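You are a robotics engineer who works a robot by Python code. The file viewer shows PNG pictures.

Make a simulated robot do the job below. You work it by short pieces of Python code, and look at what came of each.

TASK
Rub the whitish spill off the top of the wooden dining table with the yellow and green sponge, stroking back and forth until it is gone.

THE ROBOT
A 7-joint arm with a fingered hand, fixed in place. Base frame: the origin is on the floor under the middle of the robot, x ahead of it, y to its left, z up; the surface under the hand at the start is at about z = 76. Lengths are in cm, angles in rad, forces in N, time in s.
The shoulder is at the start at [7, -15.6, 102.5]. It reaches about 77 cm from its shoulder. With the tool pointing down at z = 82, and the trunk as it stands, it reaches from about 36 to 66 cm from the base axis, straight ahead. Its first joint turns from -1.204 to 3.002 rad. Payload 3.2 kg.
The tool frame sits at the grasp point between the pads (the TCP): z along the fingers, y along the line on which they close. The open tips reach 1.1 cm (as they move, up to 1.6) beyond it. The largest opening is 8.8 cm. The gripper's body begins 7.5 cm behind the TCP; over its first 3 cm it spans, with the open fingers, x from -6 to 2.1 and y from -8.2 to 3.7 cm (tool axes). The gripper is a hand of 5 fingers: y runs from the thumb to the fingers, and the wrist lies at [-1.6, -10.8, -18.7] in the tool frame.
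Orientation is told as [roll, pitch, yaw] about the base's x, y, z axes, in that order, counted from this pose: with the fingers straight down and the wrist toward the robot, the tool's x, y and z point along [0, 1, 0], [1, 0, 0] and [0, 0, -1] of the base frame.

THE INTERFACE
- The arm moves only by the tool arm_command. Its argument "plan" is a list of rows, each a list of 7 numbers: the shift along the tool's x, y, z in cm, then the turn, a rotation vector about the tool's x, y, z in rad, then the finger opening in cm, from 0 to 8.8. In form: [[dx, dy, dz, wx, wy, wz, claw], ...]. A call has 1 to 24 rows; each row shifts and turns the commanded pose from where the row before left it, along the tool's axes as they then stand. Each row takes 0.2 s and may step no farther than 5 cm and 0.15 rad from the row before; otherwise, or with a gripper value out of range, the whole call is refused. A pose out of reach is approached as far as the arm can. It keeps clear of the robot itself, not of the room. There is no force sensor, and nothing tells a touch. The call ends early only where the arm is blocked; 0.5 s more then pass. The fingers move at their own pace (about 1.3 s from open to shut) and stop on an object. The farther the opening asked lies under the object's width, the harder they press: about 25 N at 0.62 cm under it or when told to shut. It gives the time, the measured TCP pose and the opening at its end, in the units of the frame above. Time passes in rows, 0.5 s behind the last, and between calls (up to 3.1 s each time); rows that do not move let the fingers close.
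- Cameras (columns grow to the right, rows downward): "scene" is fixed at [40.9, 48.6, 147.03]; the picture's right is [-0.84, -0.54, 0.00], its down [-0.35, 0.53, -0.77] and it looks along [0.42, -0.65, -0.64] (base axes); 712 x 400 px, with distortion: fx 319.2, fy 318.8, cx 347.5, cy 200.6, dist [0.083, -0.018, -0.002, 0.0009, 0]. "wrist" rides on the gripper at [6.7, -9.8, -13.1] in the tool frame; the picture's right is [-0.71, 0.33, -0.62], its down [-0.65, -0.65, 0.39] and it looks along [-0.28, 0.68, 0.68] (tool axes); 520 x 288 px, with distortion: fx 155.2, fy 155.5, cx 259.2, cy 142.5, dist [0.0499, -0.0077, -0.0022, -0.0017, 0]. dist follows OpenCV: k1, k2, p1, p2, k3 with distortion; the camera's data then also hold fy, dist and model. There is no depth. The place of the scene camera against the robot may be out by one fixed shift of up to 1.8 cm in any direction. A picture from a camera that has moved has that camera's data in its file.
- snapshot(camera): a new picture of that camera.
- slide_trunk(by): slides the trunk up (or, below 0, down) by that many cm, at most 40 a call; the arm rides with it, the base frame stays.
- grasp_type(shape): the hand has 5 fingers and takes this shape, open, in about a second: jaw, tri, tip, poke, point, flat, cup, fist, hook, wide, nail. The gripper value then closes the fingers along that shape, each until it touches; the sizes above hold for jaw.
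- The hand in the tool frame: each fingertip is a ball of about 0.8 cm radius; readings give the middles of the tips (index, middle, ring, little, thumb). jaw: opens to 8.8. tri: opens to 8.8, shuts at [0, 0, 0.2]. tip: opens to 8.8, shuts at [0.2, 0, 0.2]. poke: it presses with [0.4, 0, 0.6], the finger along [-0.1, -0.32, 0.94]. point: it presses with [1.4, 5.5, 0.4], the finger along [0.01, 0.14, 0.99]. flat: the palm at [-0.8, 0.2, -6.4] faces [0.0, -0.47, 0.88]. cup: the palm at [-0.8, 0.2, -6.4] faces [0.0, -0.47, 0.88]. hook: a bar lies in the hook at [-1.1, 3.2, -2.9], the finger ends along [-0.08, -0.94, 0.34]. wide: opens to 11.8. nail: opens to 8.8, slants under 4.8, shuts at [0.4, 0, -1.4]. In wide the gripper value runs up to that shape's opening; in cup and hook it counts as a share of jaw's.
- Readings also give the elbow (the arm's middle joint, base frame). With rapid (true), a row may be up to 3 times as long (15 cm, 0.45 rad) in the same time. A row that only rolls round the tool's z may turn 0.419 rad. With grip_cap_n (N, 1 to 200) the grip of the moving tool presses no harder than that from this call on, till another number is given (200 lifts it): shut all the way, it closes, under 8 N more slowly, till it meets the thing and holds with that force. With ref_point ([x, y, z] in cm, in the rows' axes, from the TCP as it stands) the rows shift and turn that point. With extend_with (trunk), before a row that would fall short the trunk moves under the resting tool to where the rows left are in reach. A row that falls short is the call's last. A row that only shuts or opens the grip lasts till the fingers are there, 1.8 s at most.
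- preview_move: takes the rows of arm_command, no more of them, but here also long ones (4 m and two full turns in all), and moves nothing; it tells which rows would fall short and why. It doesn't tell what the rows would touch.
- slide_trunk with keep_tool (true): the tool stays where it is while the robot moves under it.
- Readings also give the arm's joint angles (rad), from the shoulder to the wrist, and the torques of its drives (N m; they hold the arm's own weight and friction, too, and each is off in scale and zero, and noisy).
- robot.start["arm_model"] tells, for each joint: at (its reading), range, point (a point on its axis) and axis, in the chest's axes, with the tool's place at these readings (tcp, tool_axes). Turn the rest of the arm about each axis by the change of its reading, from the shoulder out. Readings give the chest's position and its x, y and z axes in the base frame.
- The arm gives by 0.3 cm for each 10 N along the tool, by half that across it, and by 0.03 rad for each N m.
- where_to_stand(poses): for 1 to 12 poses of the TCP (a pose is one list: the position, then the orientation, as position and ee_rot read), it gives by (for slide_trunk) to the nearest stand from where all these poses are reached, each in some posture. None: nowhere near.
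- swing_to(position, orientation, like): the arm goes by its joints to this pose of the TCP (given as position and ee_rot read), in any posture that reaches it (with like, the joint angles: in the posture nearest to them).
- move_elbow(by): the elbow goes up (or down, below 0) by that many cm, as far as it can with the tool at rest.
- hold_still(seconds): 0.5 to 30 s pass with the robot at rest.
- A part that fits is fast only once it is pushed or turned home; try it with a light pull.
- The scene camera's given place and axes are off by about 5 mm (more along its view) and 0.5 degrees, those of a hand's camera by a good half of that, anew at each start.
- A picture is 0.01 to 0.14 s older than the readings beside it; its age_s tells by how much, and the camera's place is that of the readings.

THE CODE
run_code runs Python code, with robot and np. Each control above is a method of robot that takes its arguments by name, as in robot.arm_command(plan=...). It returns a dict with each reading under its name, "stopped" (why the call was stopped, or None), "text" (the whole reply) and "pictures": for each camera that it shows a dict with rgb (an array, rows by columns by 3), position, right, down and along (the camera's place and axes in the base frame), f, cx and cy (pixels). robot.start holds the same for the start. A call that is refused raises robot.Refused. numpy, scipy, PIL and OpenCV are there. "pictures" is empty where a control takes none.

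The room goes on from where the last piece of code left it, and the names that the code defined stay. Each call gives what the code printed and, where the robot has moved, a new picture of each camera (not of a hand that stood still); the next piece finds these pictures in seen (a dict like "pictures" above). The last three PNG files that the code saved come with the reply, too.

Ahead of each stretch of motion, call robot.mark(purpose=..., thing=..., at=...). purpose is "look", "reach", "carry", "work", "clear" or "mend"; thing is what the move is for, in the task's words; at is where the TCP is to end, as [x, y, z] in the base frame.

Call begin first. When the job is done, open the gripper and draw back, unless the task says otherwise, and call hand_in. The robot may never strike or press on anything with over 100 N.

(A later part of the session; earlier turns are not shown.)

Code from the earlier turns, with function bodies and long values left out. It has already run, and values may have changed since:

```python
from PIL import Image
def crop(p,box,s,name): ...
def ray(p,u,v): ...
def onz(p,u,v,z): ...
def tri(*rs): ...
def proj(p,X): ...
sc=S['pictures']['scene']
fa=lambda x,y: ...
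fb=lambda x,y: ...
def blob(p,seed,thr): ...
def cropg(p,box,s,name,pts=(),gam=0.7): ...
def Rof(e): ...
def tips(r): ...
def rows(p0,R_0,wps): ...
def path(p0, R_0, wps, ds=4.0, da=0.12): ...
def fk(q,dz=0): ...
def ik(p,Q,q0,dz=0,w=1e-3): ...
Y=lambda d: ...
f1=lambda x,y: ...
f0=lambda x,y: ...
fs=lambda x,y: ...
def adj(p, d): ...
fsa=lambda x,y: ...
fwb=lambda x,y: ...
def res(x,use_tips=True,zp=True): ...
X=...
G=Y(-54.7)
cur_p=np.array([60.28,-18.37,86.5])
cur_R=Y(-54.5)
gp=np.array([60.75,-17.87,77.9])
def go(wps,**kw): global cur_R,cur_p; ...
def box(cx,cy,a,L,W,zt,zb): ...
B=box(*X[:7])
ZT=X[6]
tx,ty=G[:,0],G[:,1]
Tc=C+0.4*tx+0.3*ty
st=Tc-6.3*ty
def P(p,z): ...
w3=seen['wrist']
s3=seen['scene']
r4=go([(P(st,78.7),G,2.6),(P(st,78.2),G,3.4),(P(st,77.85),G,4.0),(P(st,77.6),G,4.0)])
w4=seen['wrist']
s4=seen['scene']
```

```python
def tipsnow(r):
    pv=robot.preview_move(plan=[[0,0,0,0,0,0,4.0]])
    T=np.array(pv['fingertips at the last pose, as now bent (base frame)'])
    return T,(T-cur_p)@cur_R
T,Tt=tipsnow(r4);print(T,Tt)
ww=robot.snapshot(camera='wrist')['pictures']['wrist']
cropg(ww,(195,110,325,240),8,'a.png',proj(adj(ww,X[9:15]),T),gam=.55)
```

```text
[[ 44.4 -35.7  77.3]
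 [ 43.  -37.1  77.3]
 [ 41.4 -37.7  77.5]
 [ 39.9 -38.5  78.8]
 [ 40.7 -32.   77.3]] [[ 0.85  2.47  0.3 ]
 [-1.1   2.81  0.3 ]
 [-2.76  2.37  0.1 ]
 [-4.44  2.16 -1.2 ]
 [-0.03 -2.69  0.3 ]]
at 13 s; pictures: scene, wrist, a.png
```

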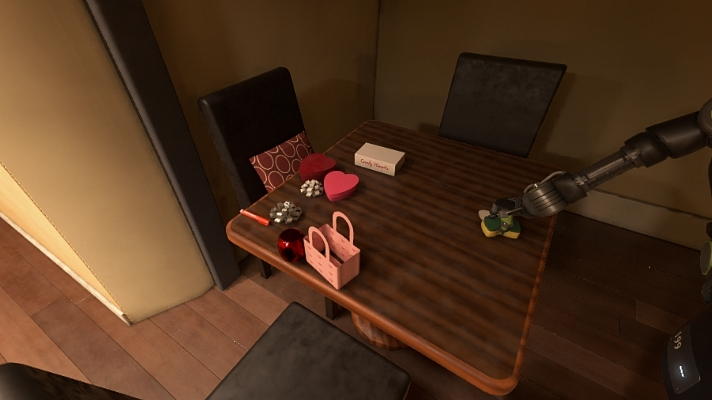

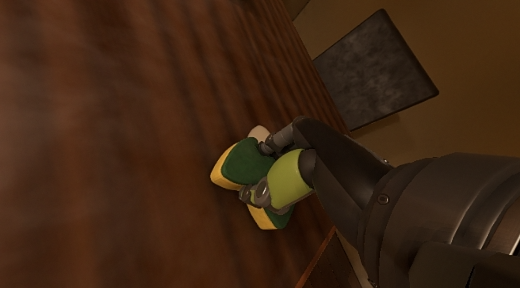

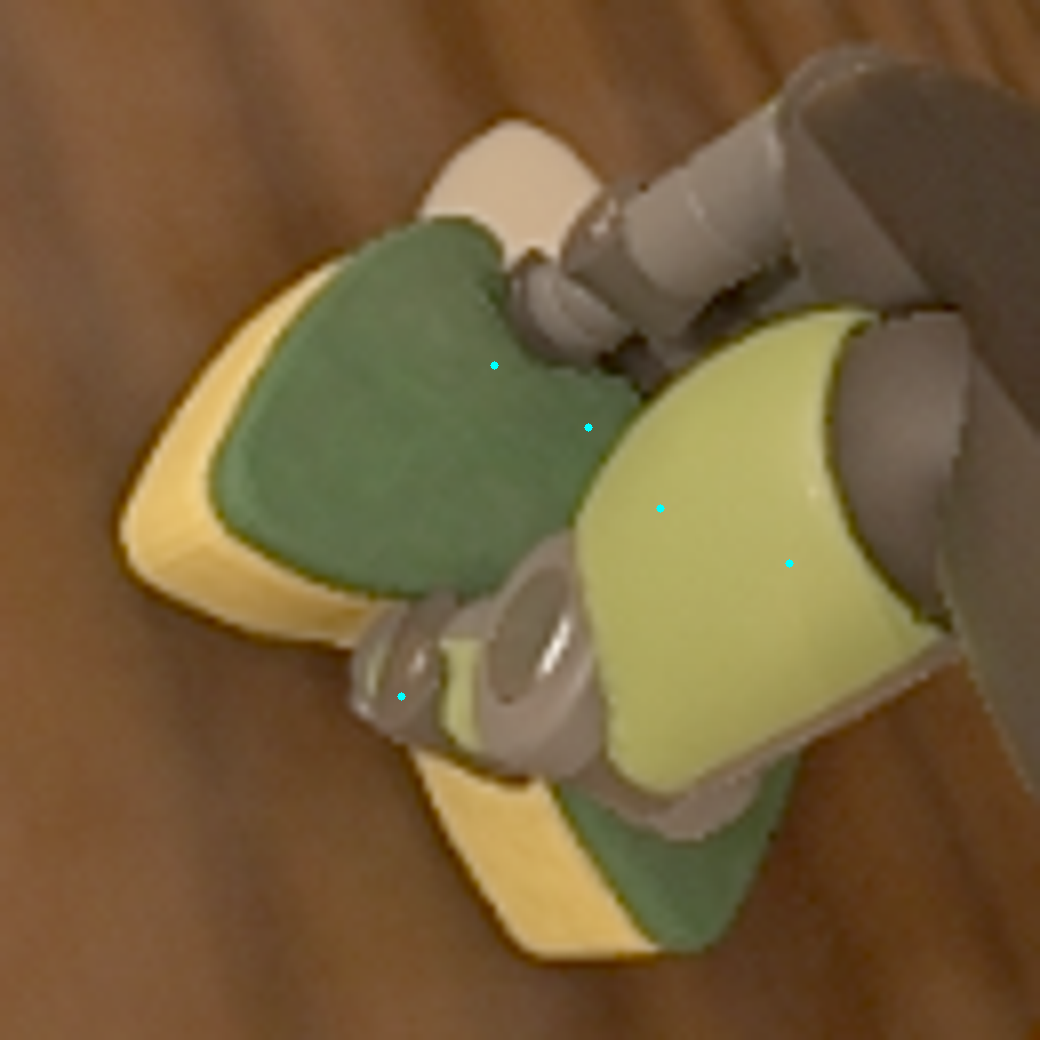

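```python
def strokes(a,b,n,z,g=4.0,k=5,lat=0):
    w=[]
    for j in range(n):
        u,v=(a,b) if j%2==0 else (b,a)
        for i in range(1,k+1):
            s=u+(v-u)*(1-np.cos(np.pi*i/k))/2
            w.append((P(Tc+s*ty+lat*tx,z),G,g))
    return w
w=strokes(-6.3,5.5,4,77.35)
pv=robot.preview_move(plan=rows(cur_p,cur_R,w));print(pv['text'].split('\n')[0])
if 'every row' in pv['text']:
    robot.mark(purpose='work',thing='whitish spill',at=[float(x) for x in w[-1][0]])
    r5=go(w)
```

```text
every row is in reach
clock: 17.7
position: [42.28, -34.42, 77.68]
ee_rot: [0.0, -0.004, -0.952]
finger_gap: 3.95
shape: jaw
fingertips: [[0.93, 2.7, 0.32], [-0.95, 2.96, 0.32], [-2.69, 2.35, 0.09], [-4.47, 2.06, -1.21], [0.03, -3.22, 0.28]]
joint angles: [2.841, 0.794, -0.206, 2.199, -2.033, -0.864, 2.077]
joint torques: [5.34, -7.33, 4.15, -0.26, 0.35, 0.36, -0.02]
elbow: [14.73, -33.9, 118.04]
joints allow a turn about the tool's z of: [2.793, -0.698]
trunk travel left (down, up): [-65.0, 19.0]
chest position: [-0.01, -0.2, 102.45]
chest axes: [[1.0, 0.0, -0.0001], [0.0, 1.0, 0.0017], [0.0001, -0.0017, 1.0]]
aim [ 42.28 -34.17  77.35] stopped None
at 18 s; pictures: scene, wrist
```

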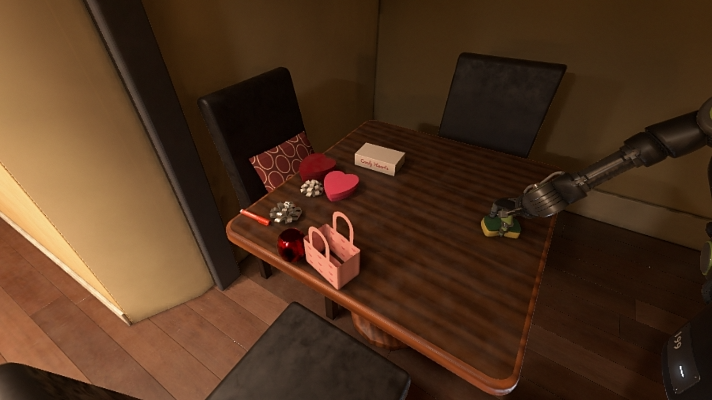

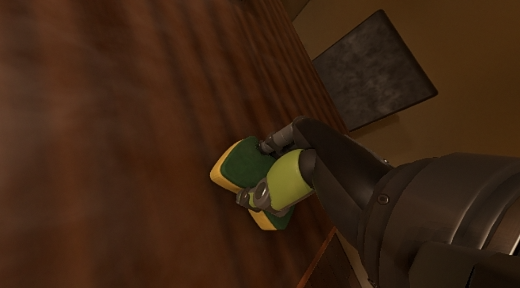

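```python
def look():
    ww=robot.snapshot(camera='wrist')['pictures']['wrist'];ss=robot.snapshot(camera='scene')['pictures']['scene']
    cropg(ww,(195,100,335,240),7,'a.png',gam=.55)
    cropg(ss,(455,180,545,255),12,'c.png',gam=.6)
    return ww,ss
w5,s5=look()
```

```text
at 18 s; pictures: a.png, c.png
```

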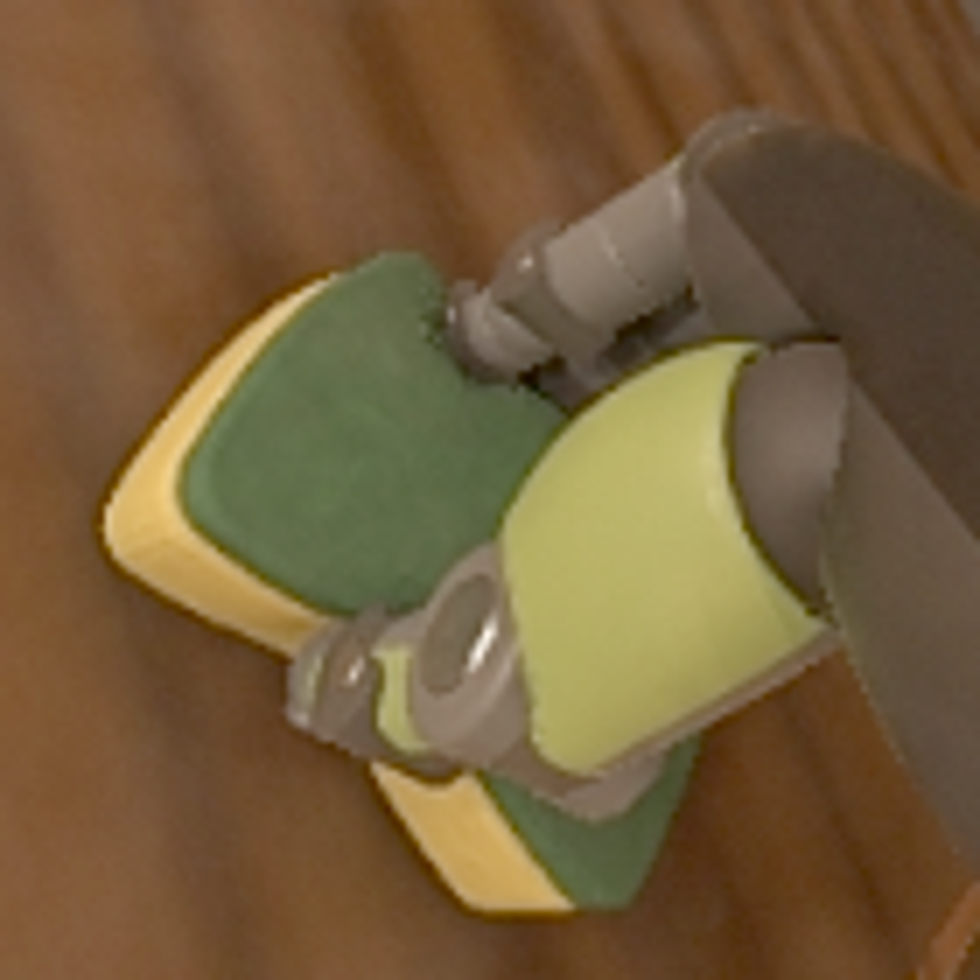

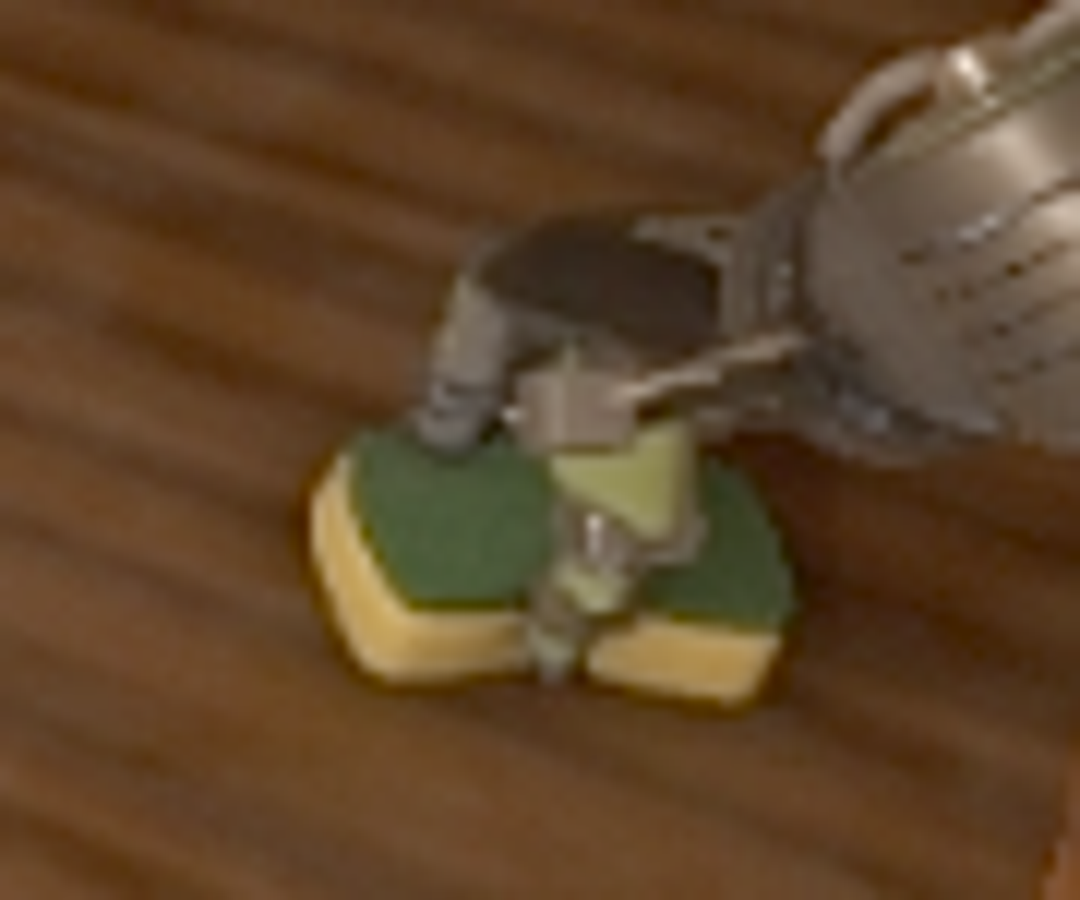

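```python
w=[(P(st,78.5),G,4.0)]
for s,z in((0.02,80.0),(0.1,81.1),(0.24,81.6),(0.41,81.7),(0.58,81.6),(0.75,81.2),(0.89,80.5),(0.97,79.6),(1,78.6),(1,77.9)):
    w.append((P(st+(gp-st)*s,z),G,4.0))
pv=robot.preview_move(plan=rows(cur_p,cur_R,w));print(pv['text'].split('\n')[0])
if 'every row' in pv['text']:
    robot.mark(purpose='carry',thing='yellow and green sponge',at=[float(x) for x in w[-1][0]])
    r6=go(w)
```

```text
every row is in reach
clock: 20.2
position: [60.8, -17.84, 78.06]
ee_rot: [0.0, 0.004, -0.952]
finger_gap: 3.9
shape: jaw
fingertips: [[0.93, 2.7, 0.32], [-0.95, 2.96, 0.32], [-2.69, 2.35, 0.09], [-4.47, 2.06, -1.21], [0.03, -3.22, 0.28]]
joint angles: [2.087, 0.267, 0.503, 1.339, -1.475, -1.028, 1.881]
joint torques: [14.75, -0.95, 3.41, -3.22, -0.56, -0.06, 0.05]
elbow: [29.13, -20.77, 112.3]
joints allow a turn about the tool's z of: [0.698, -1.047]
trunk travel left (down, up): [-65.0, 19.0]
chest position: [0.16, -0.14, 102.43]
chest axes: [[1.0, 0.0, -0.0009], [0.0, 1.0, 0.0009], [0.0009, -0.0009, 1.0]]
aim [ 60.75 -17.87  77.9 ] stopped None
at 20 s; pictures: scene, wrist
```

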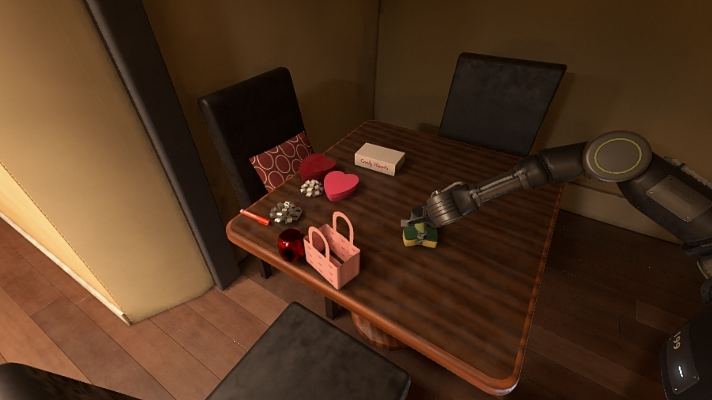

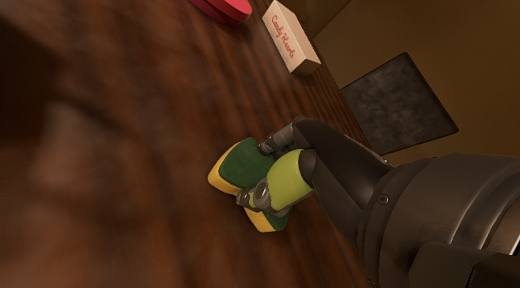

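```python
w6=robot.snapshot(camera='wrist')['pictures']['wrist'];s6=robot.snapshot(camera='scene')['pictures']['scene']
cropg(w6,(195,100,335,240),7,'a.png',gam=.55)
bx=(445,180,545,255)
cropg(s6,bx,10,'b.png',gam=.55);cropg(sc,bx,10,'c.png',gam=.55)
```

```text
at 20 s; pictures: a.png, b.png, c.png
```

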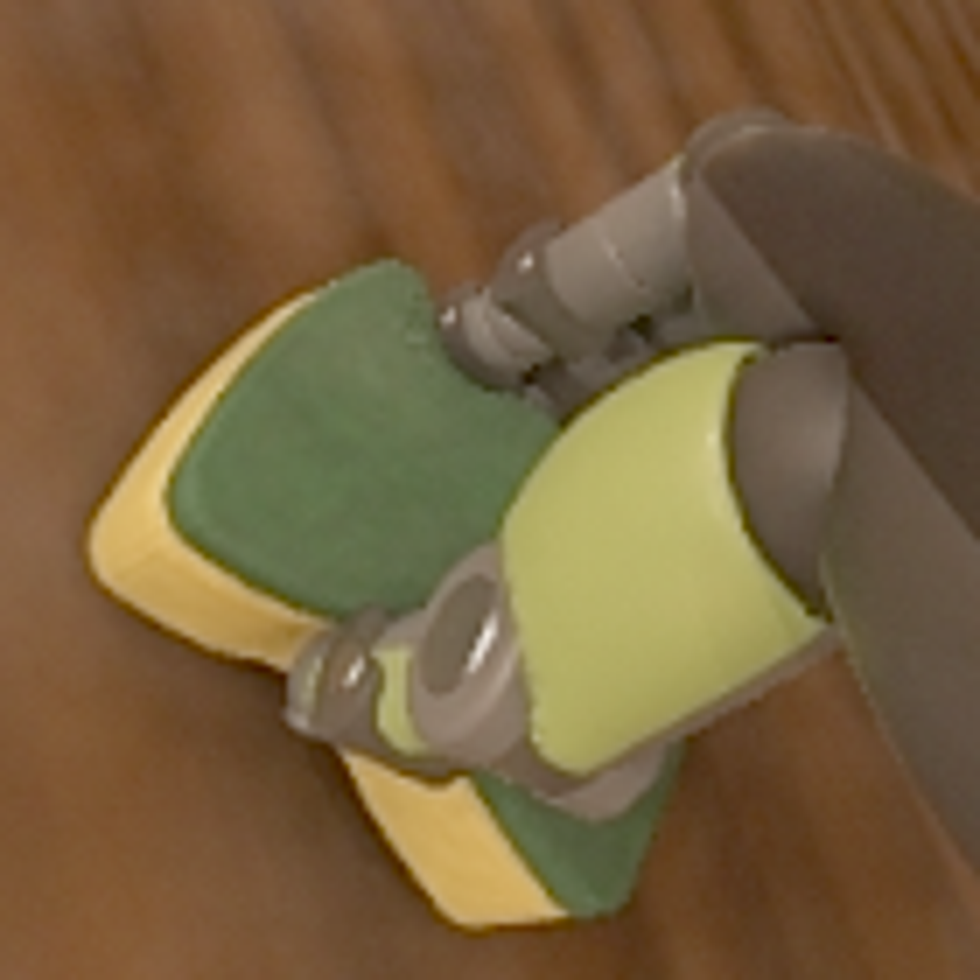

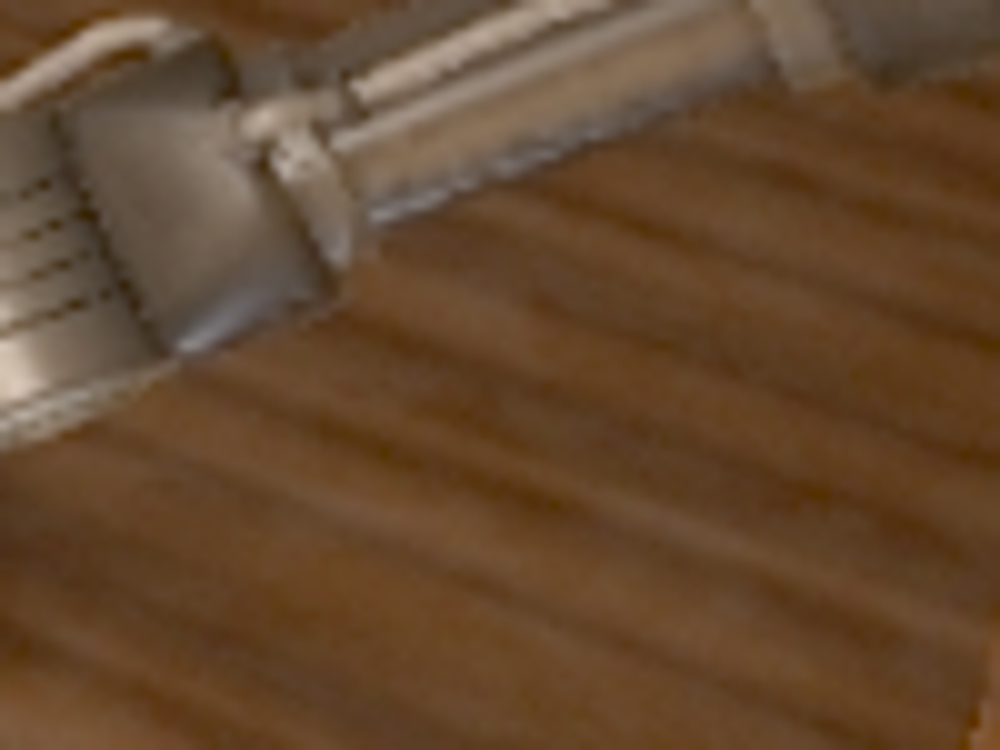

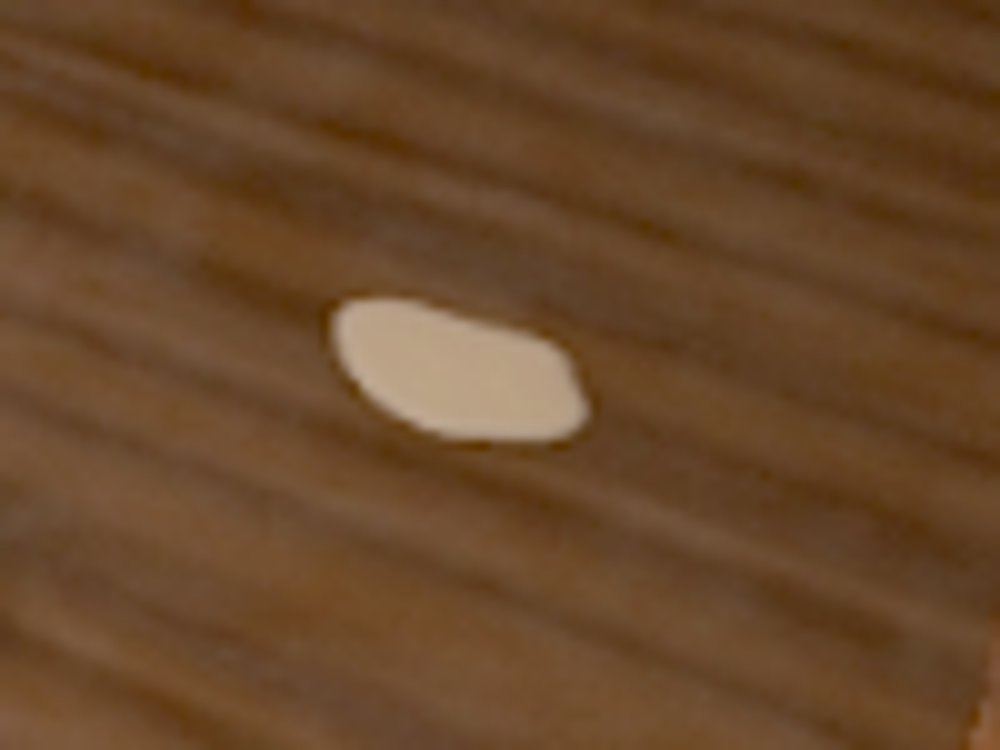

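```python
end=np.array([58.5,-18.5,91.0])
w=[(gp,G,8.8),(P(gp,79.2),G,8.8),(P(gp,81.8),G,8.8),([60.3,-18.0,85.2],G,8.8),([59.4,-18.25,88.6],G,8.8),(end,G,8.8)]
pv=robot.preview_move(plan=rows(cur_p,cur_R,w));print(pv['text'].split('\n')[0])
if 'every row' in pv['text']:
    robot.mark(purpose='clear',thing='yellow and green sponge',at=[float(x) for x in end])
    r7=go(w)
```

```text
every row is in reach
clock: 22.5
position: [58.26, -18.55, 90.9]
ee_rot: [0.002, 0.004, -0.952]
finger_gap: 8.59
shape: jaw
fingertips: [[0.92, 4.99, -0.14], [-0.98, 5.13, 0.28], [-2.67, 5.1, -0.1], [-4.46, 4.65, -1.97], [-0.04, -5.34, 0.21]]
joint angles: [2.41, 0.382, 0.562, 1.485, -1.374, -1.22, 1.717]
joint torques: [14.18, -1.02, 4.77, -4.2, -0.77, -0.24, -0.01]
elbow: [24.33, -23.35, 118.49]
joints allow a turn about the tool's z of: [0.873, -2.443]
trunk travel left (down, up): [-65.0, 19.0]
chest position: [0.13, -0.15, 102.44]
chest axes: [[1.0, 0.0, -0.0007], [0.0, 1.0, 0.001], [0.0007, -0.001, 1.0]]
aim [ 58.5 -18.5  91. ] stopped None
at 23 s; pictures: scene, wrist
```

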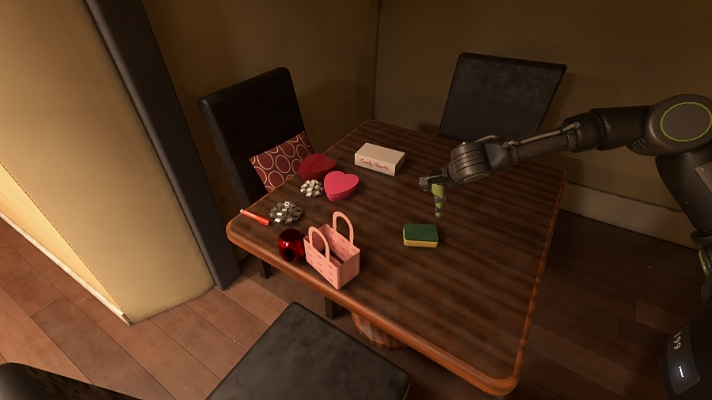

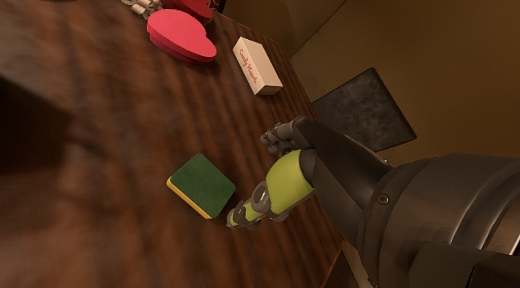

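```python
w7=robot.snapshot(camera='wrist')['pictures']['wrist'];s7=robot.snapshot(camera='scene')['pictures']['scene']
cropg(w7,(150,120,370,288),5,'a.png',proj(adj(w7,X[9:15]),np.r_[B[:4],[[45.2,-39.1,ZT]]]),gam=.55)
cropg(s7,(220,110,580,400),3,'b.png',gam=.65)
d=np.abs(s7['rgb'].astype(int)-sc['rgb'].astype(int)).clip(0,85).astype(np.uint8)*3
Image.fromarray(d).resize((1424,800)).save('c.png')
```

```text
at 23 s; pictures: a.png, b.png, c.png
```

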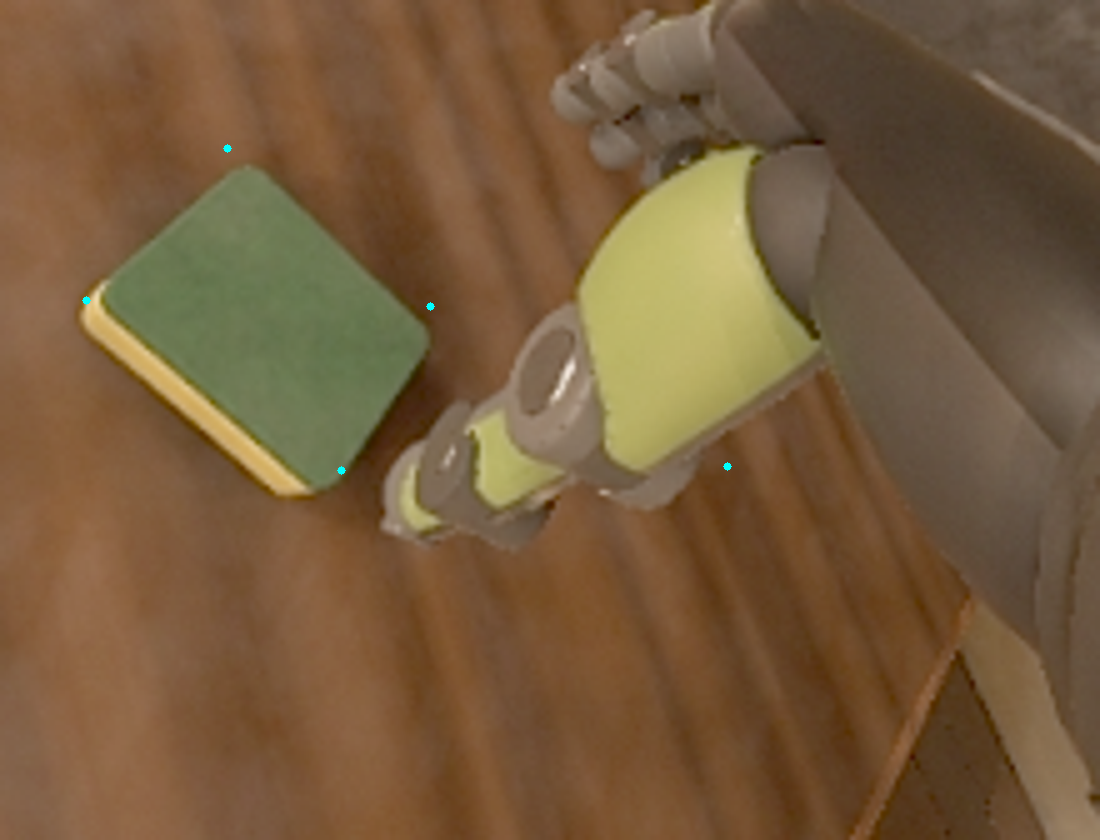

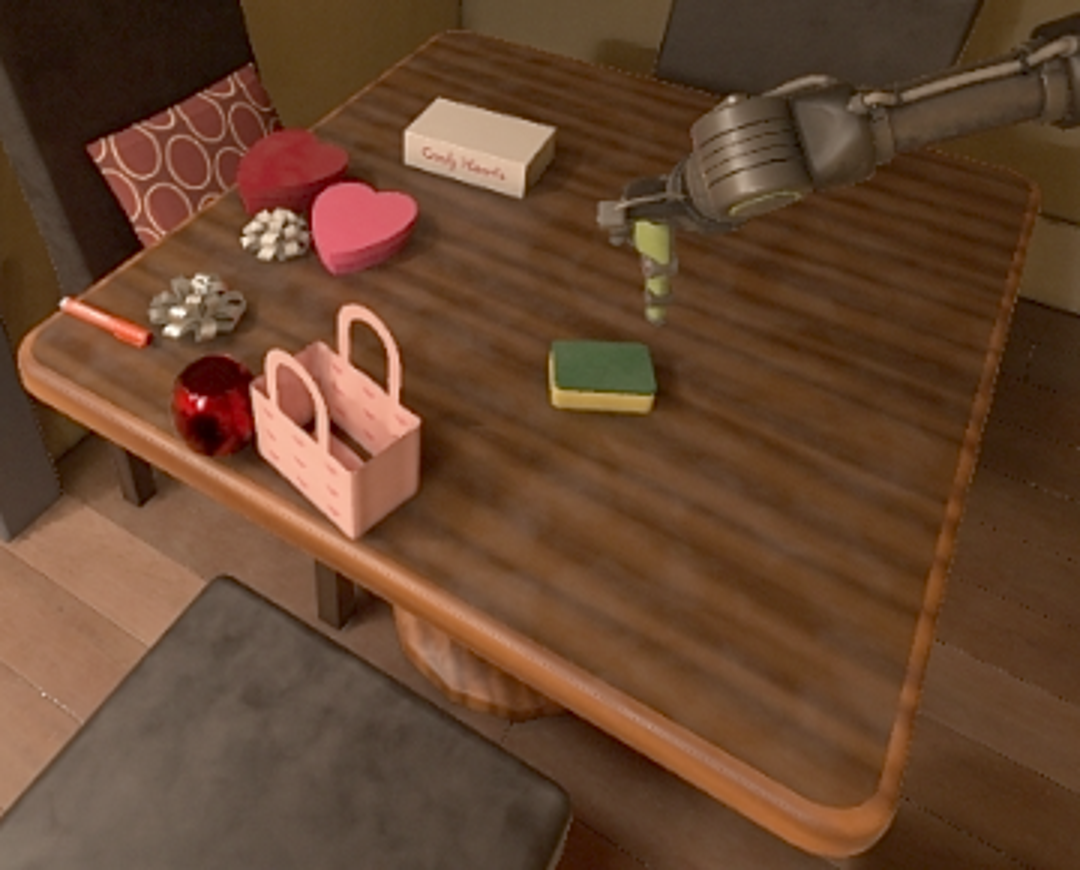

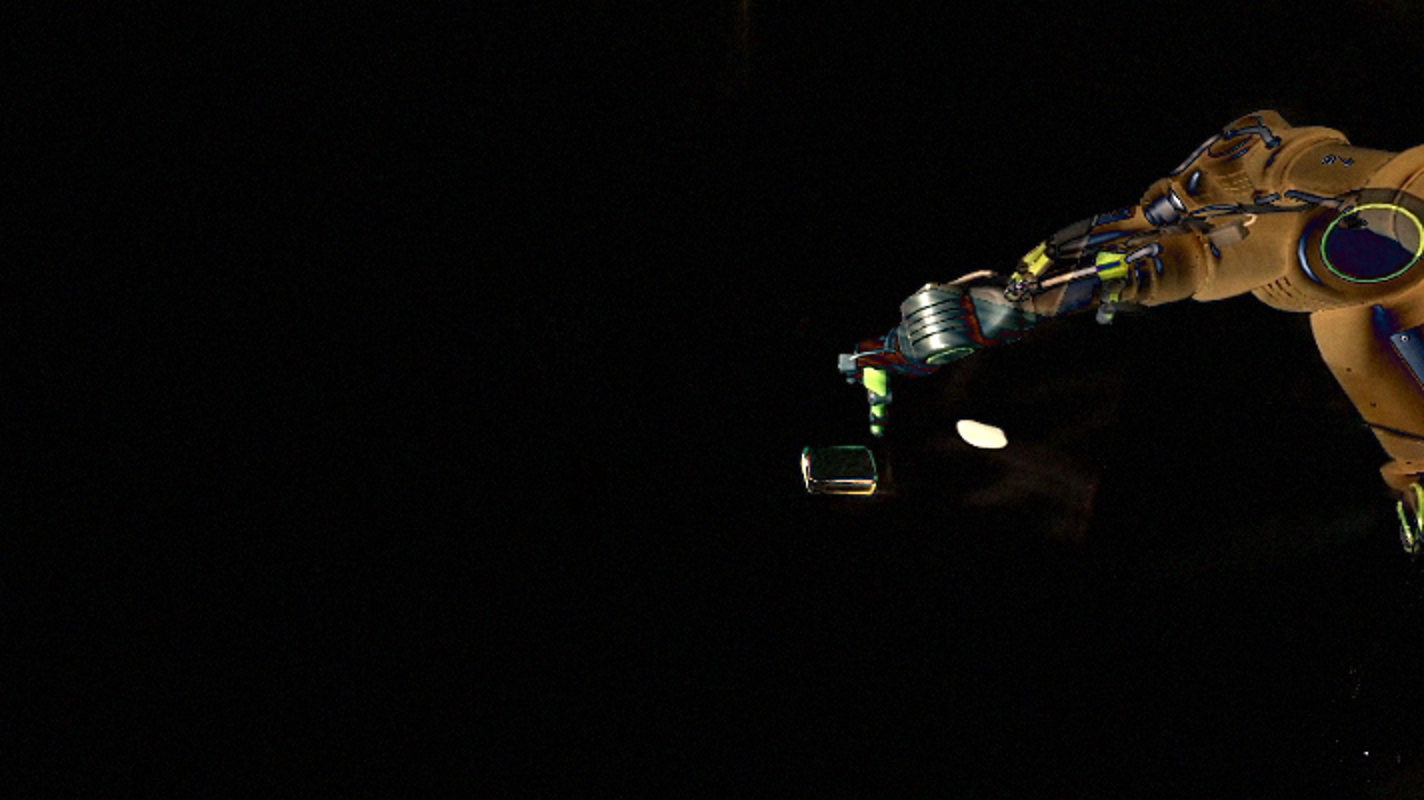

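Request:
hand_in()

```text
Handed in.
```

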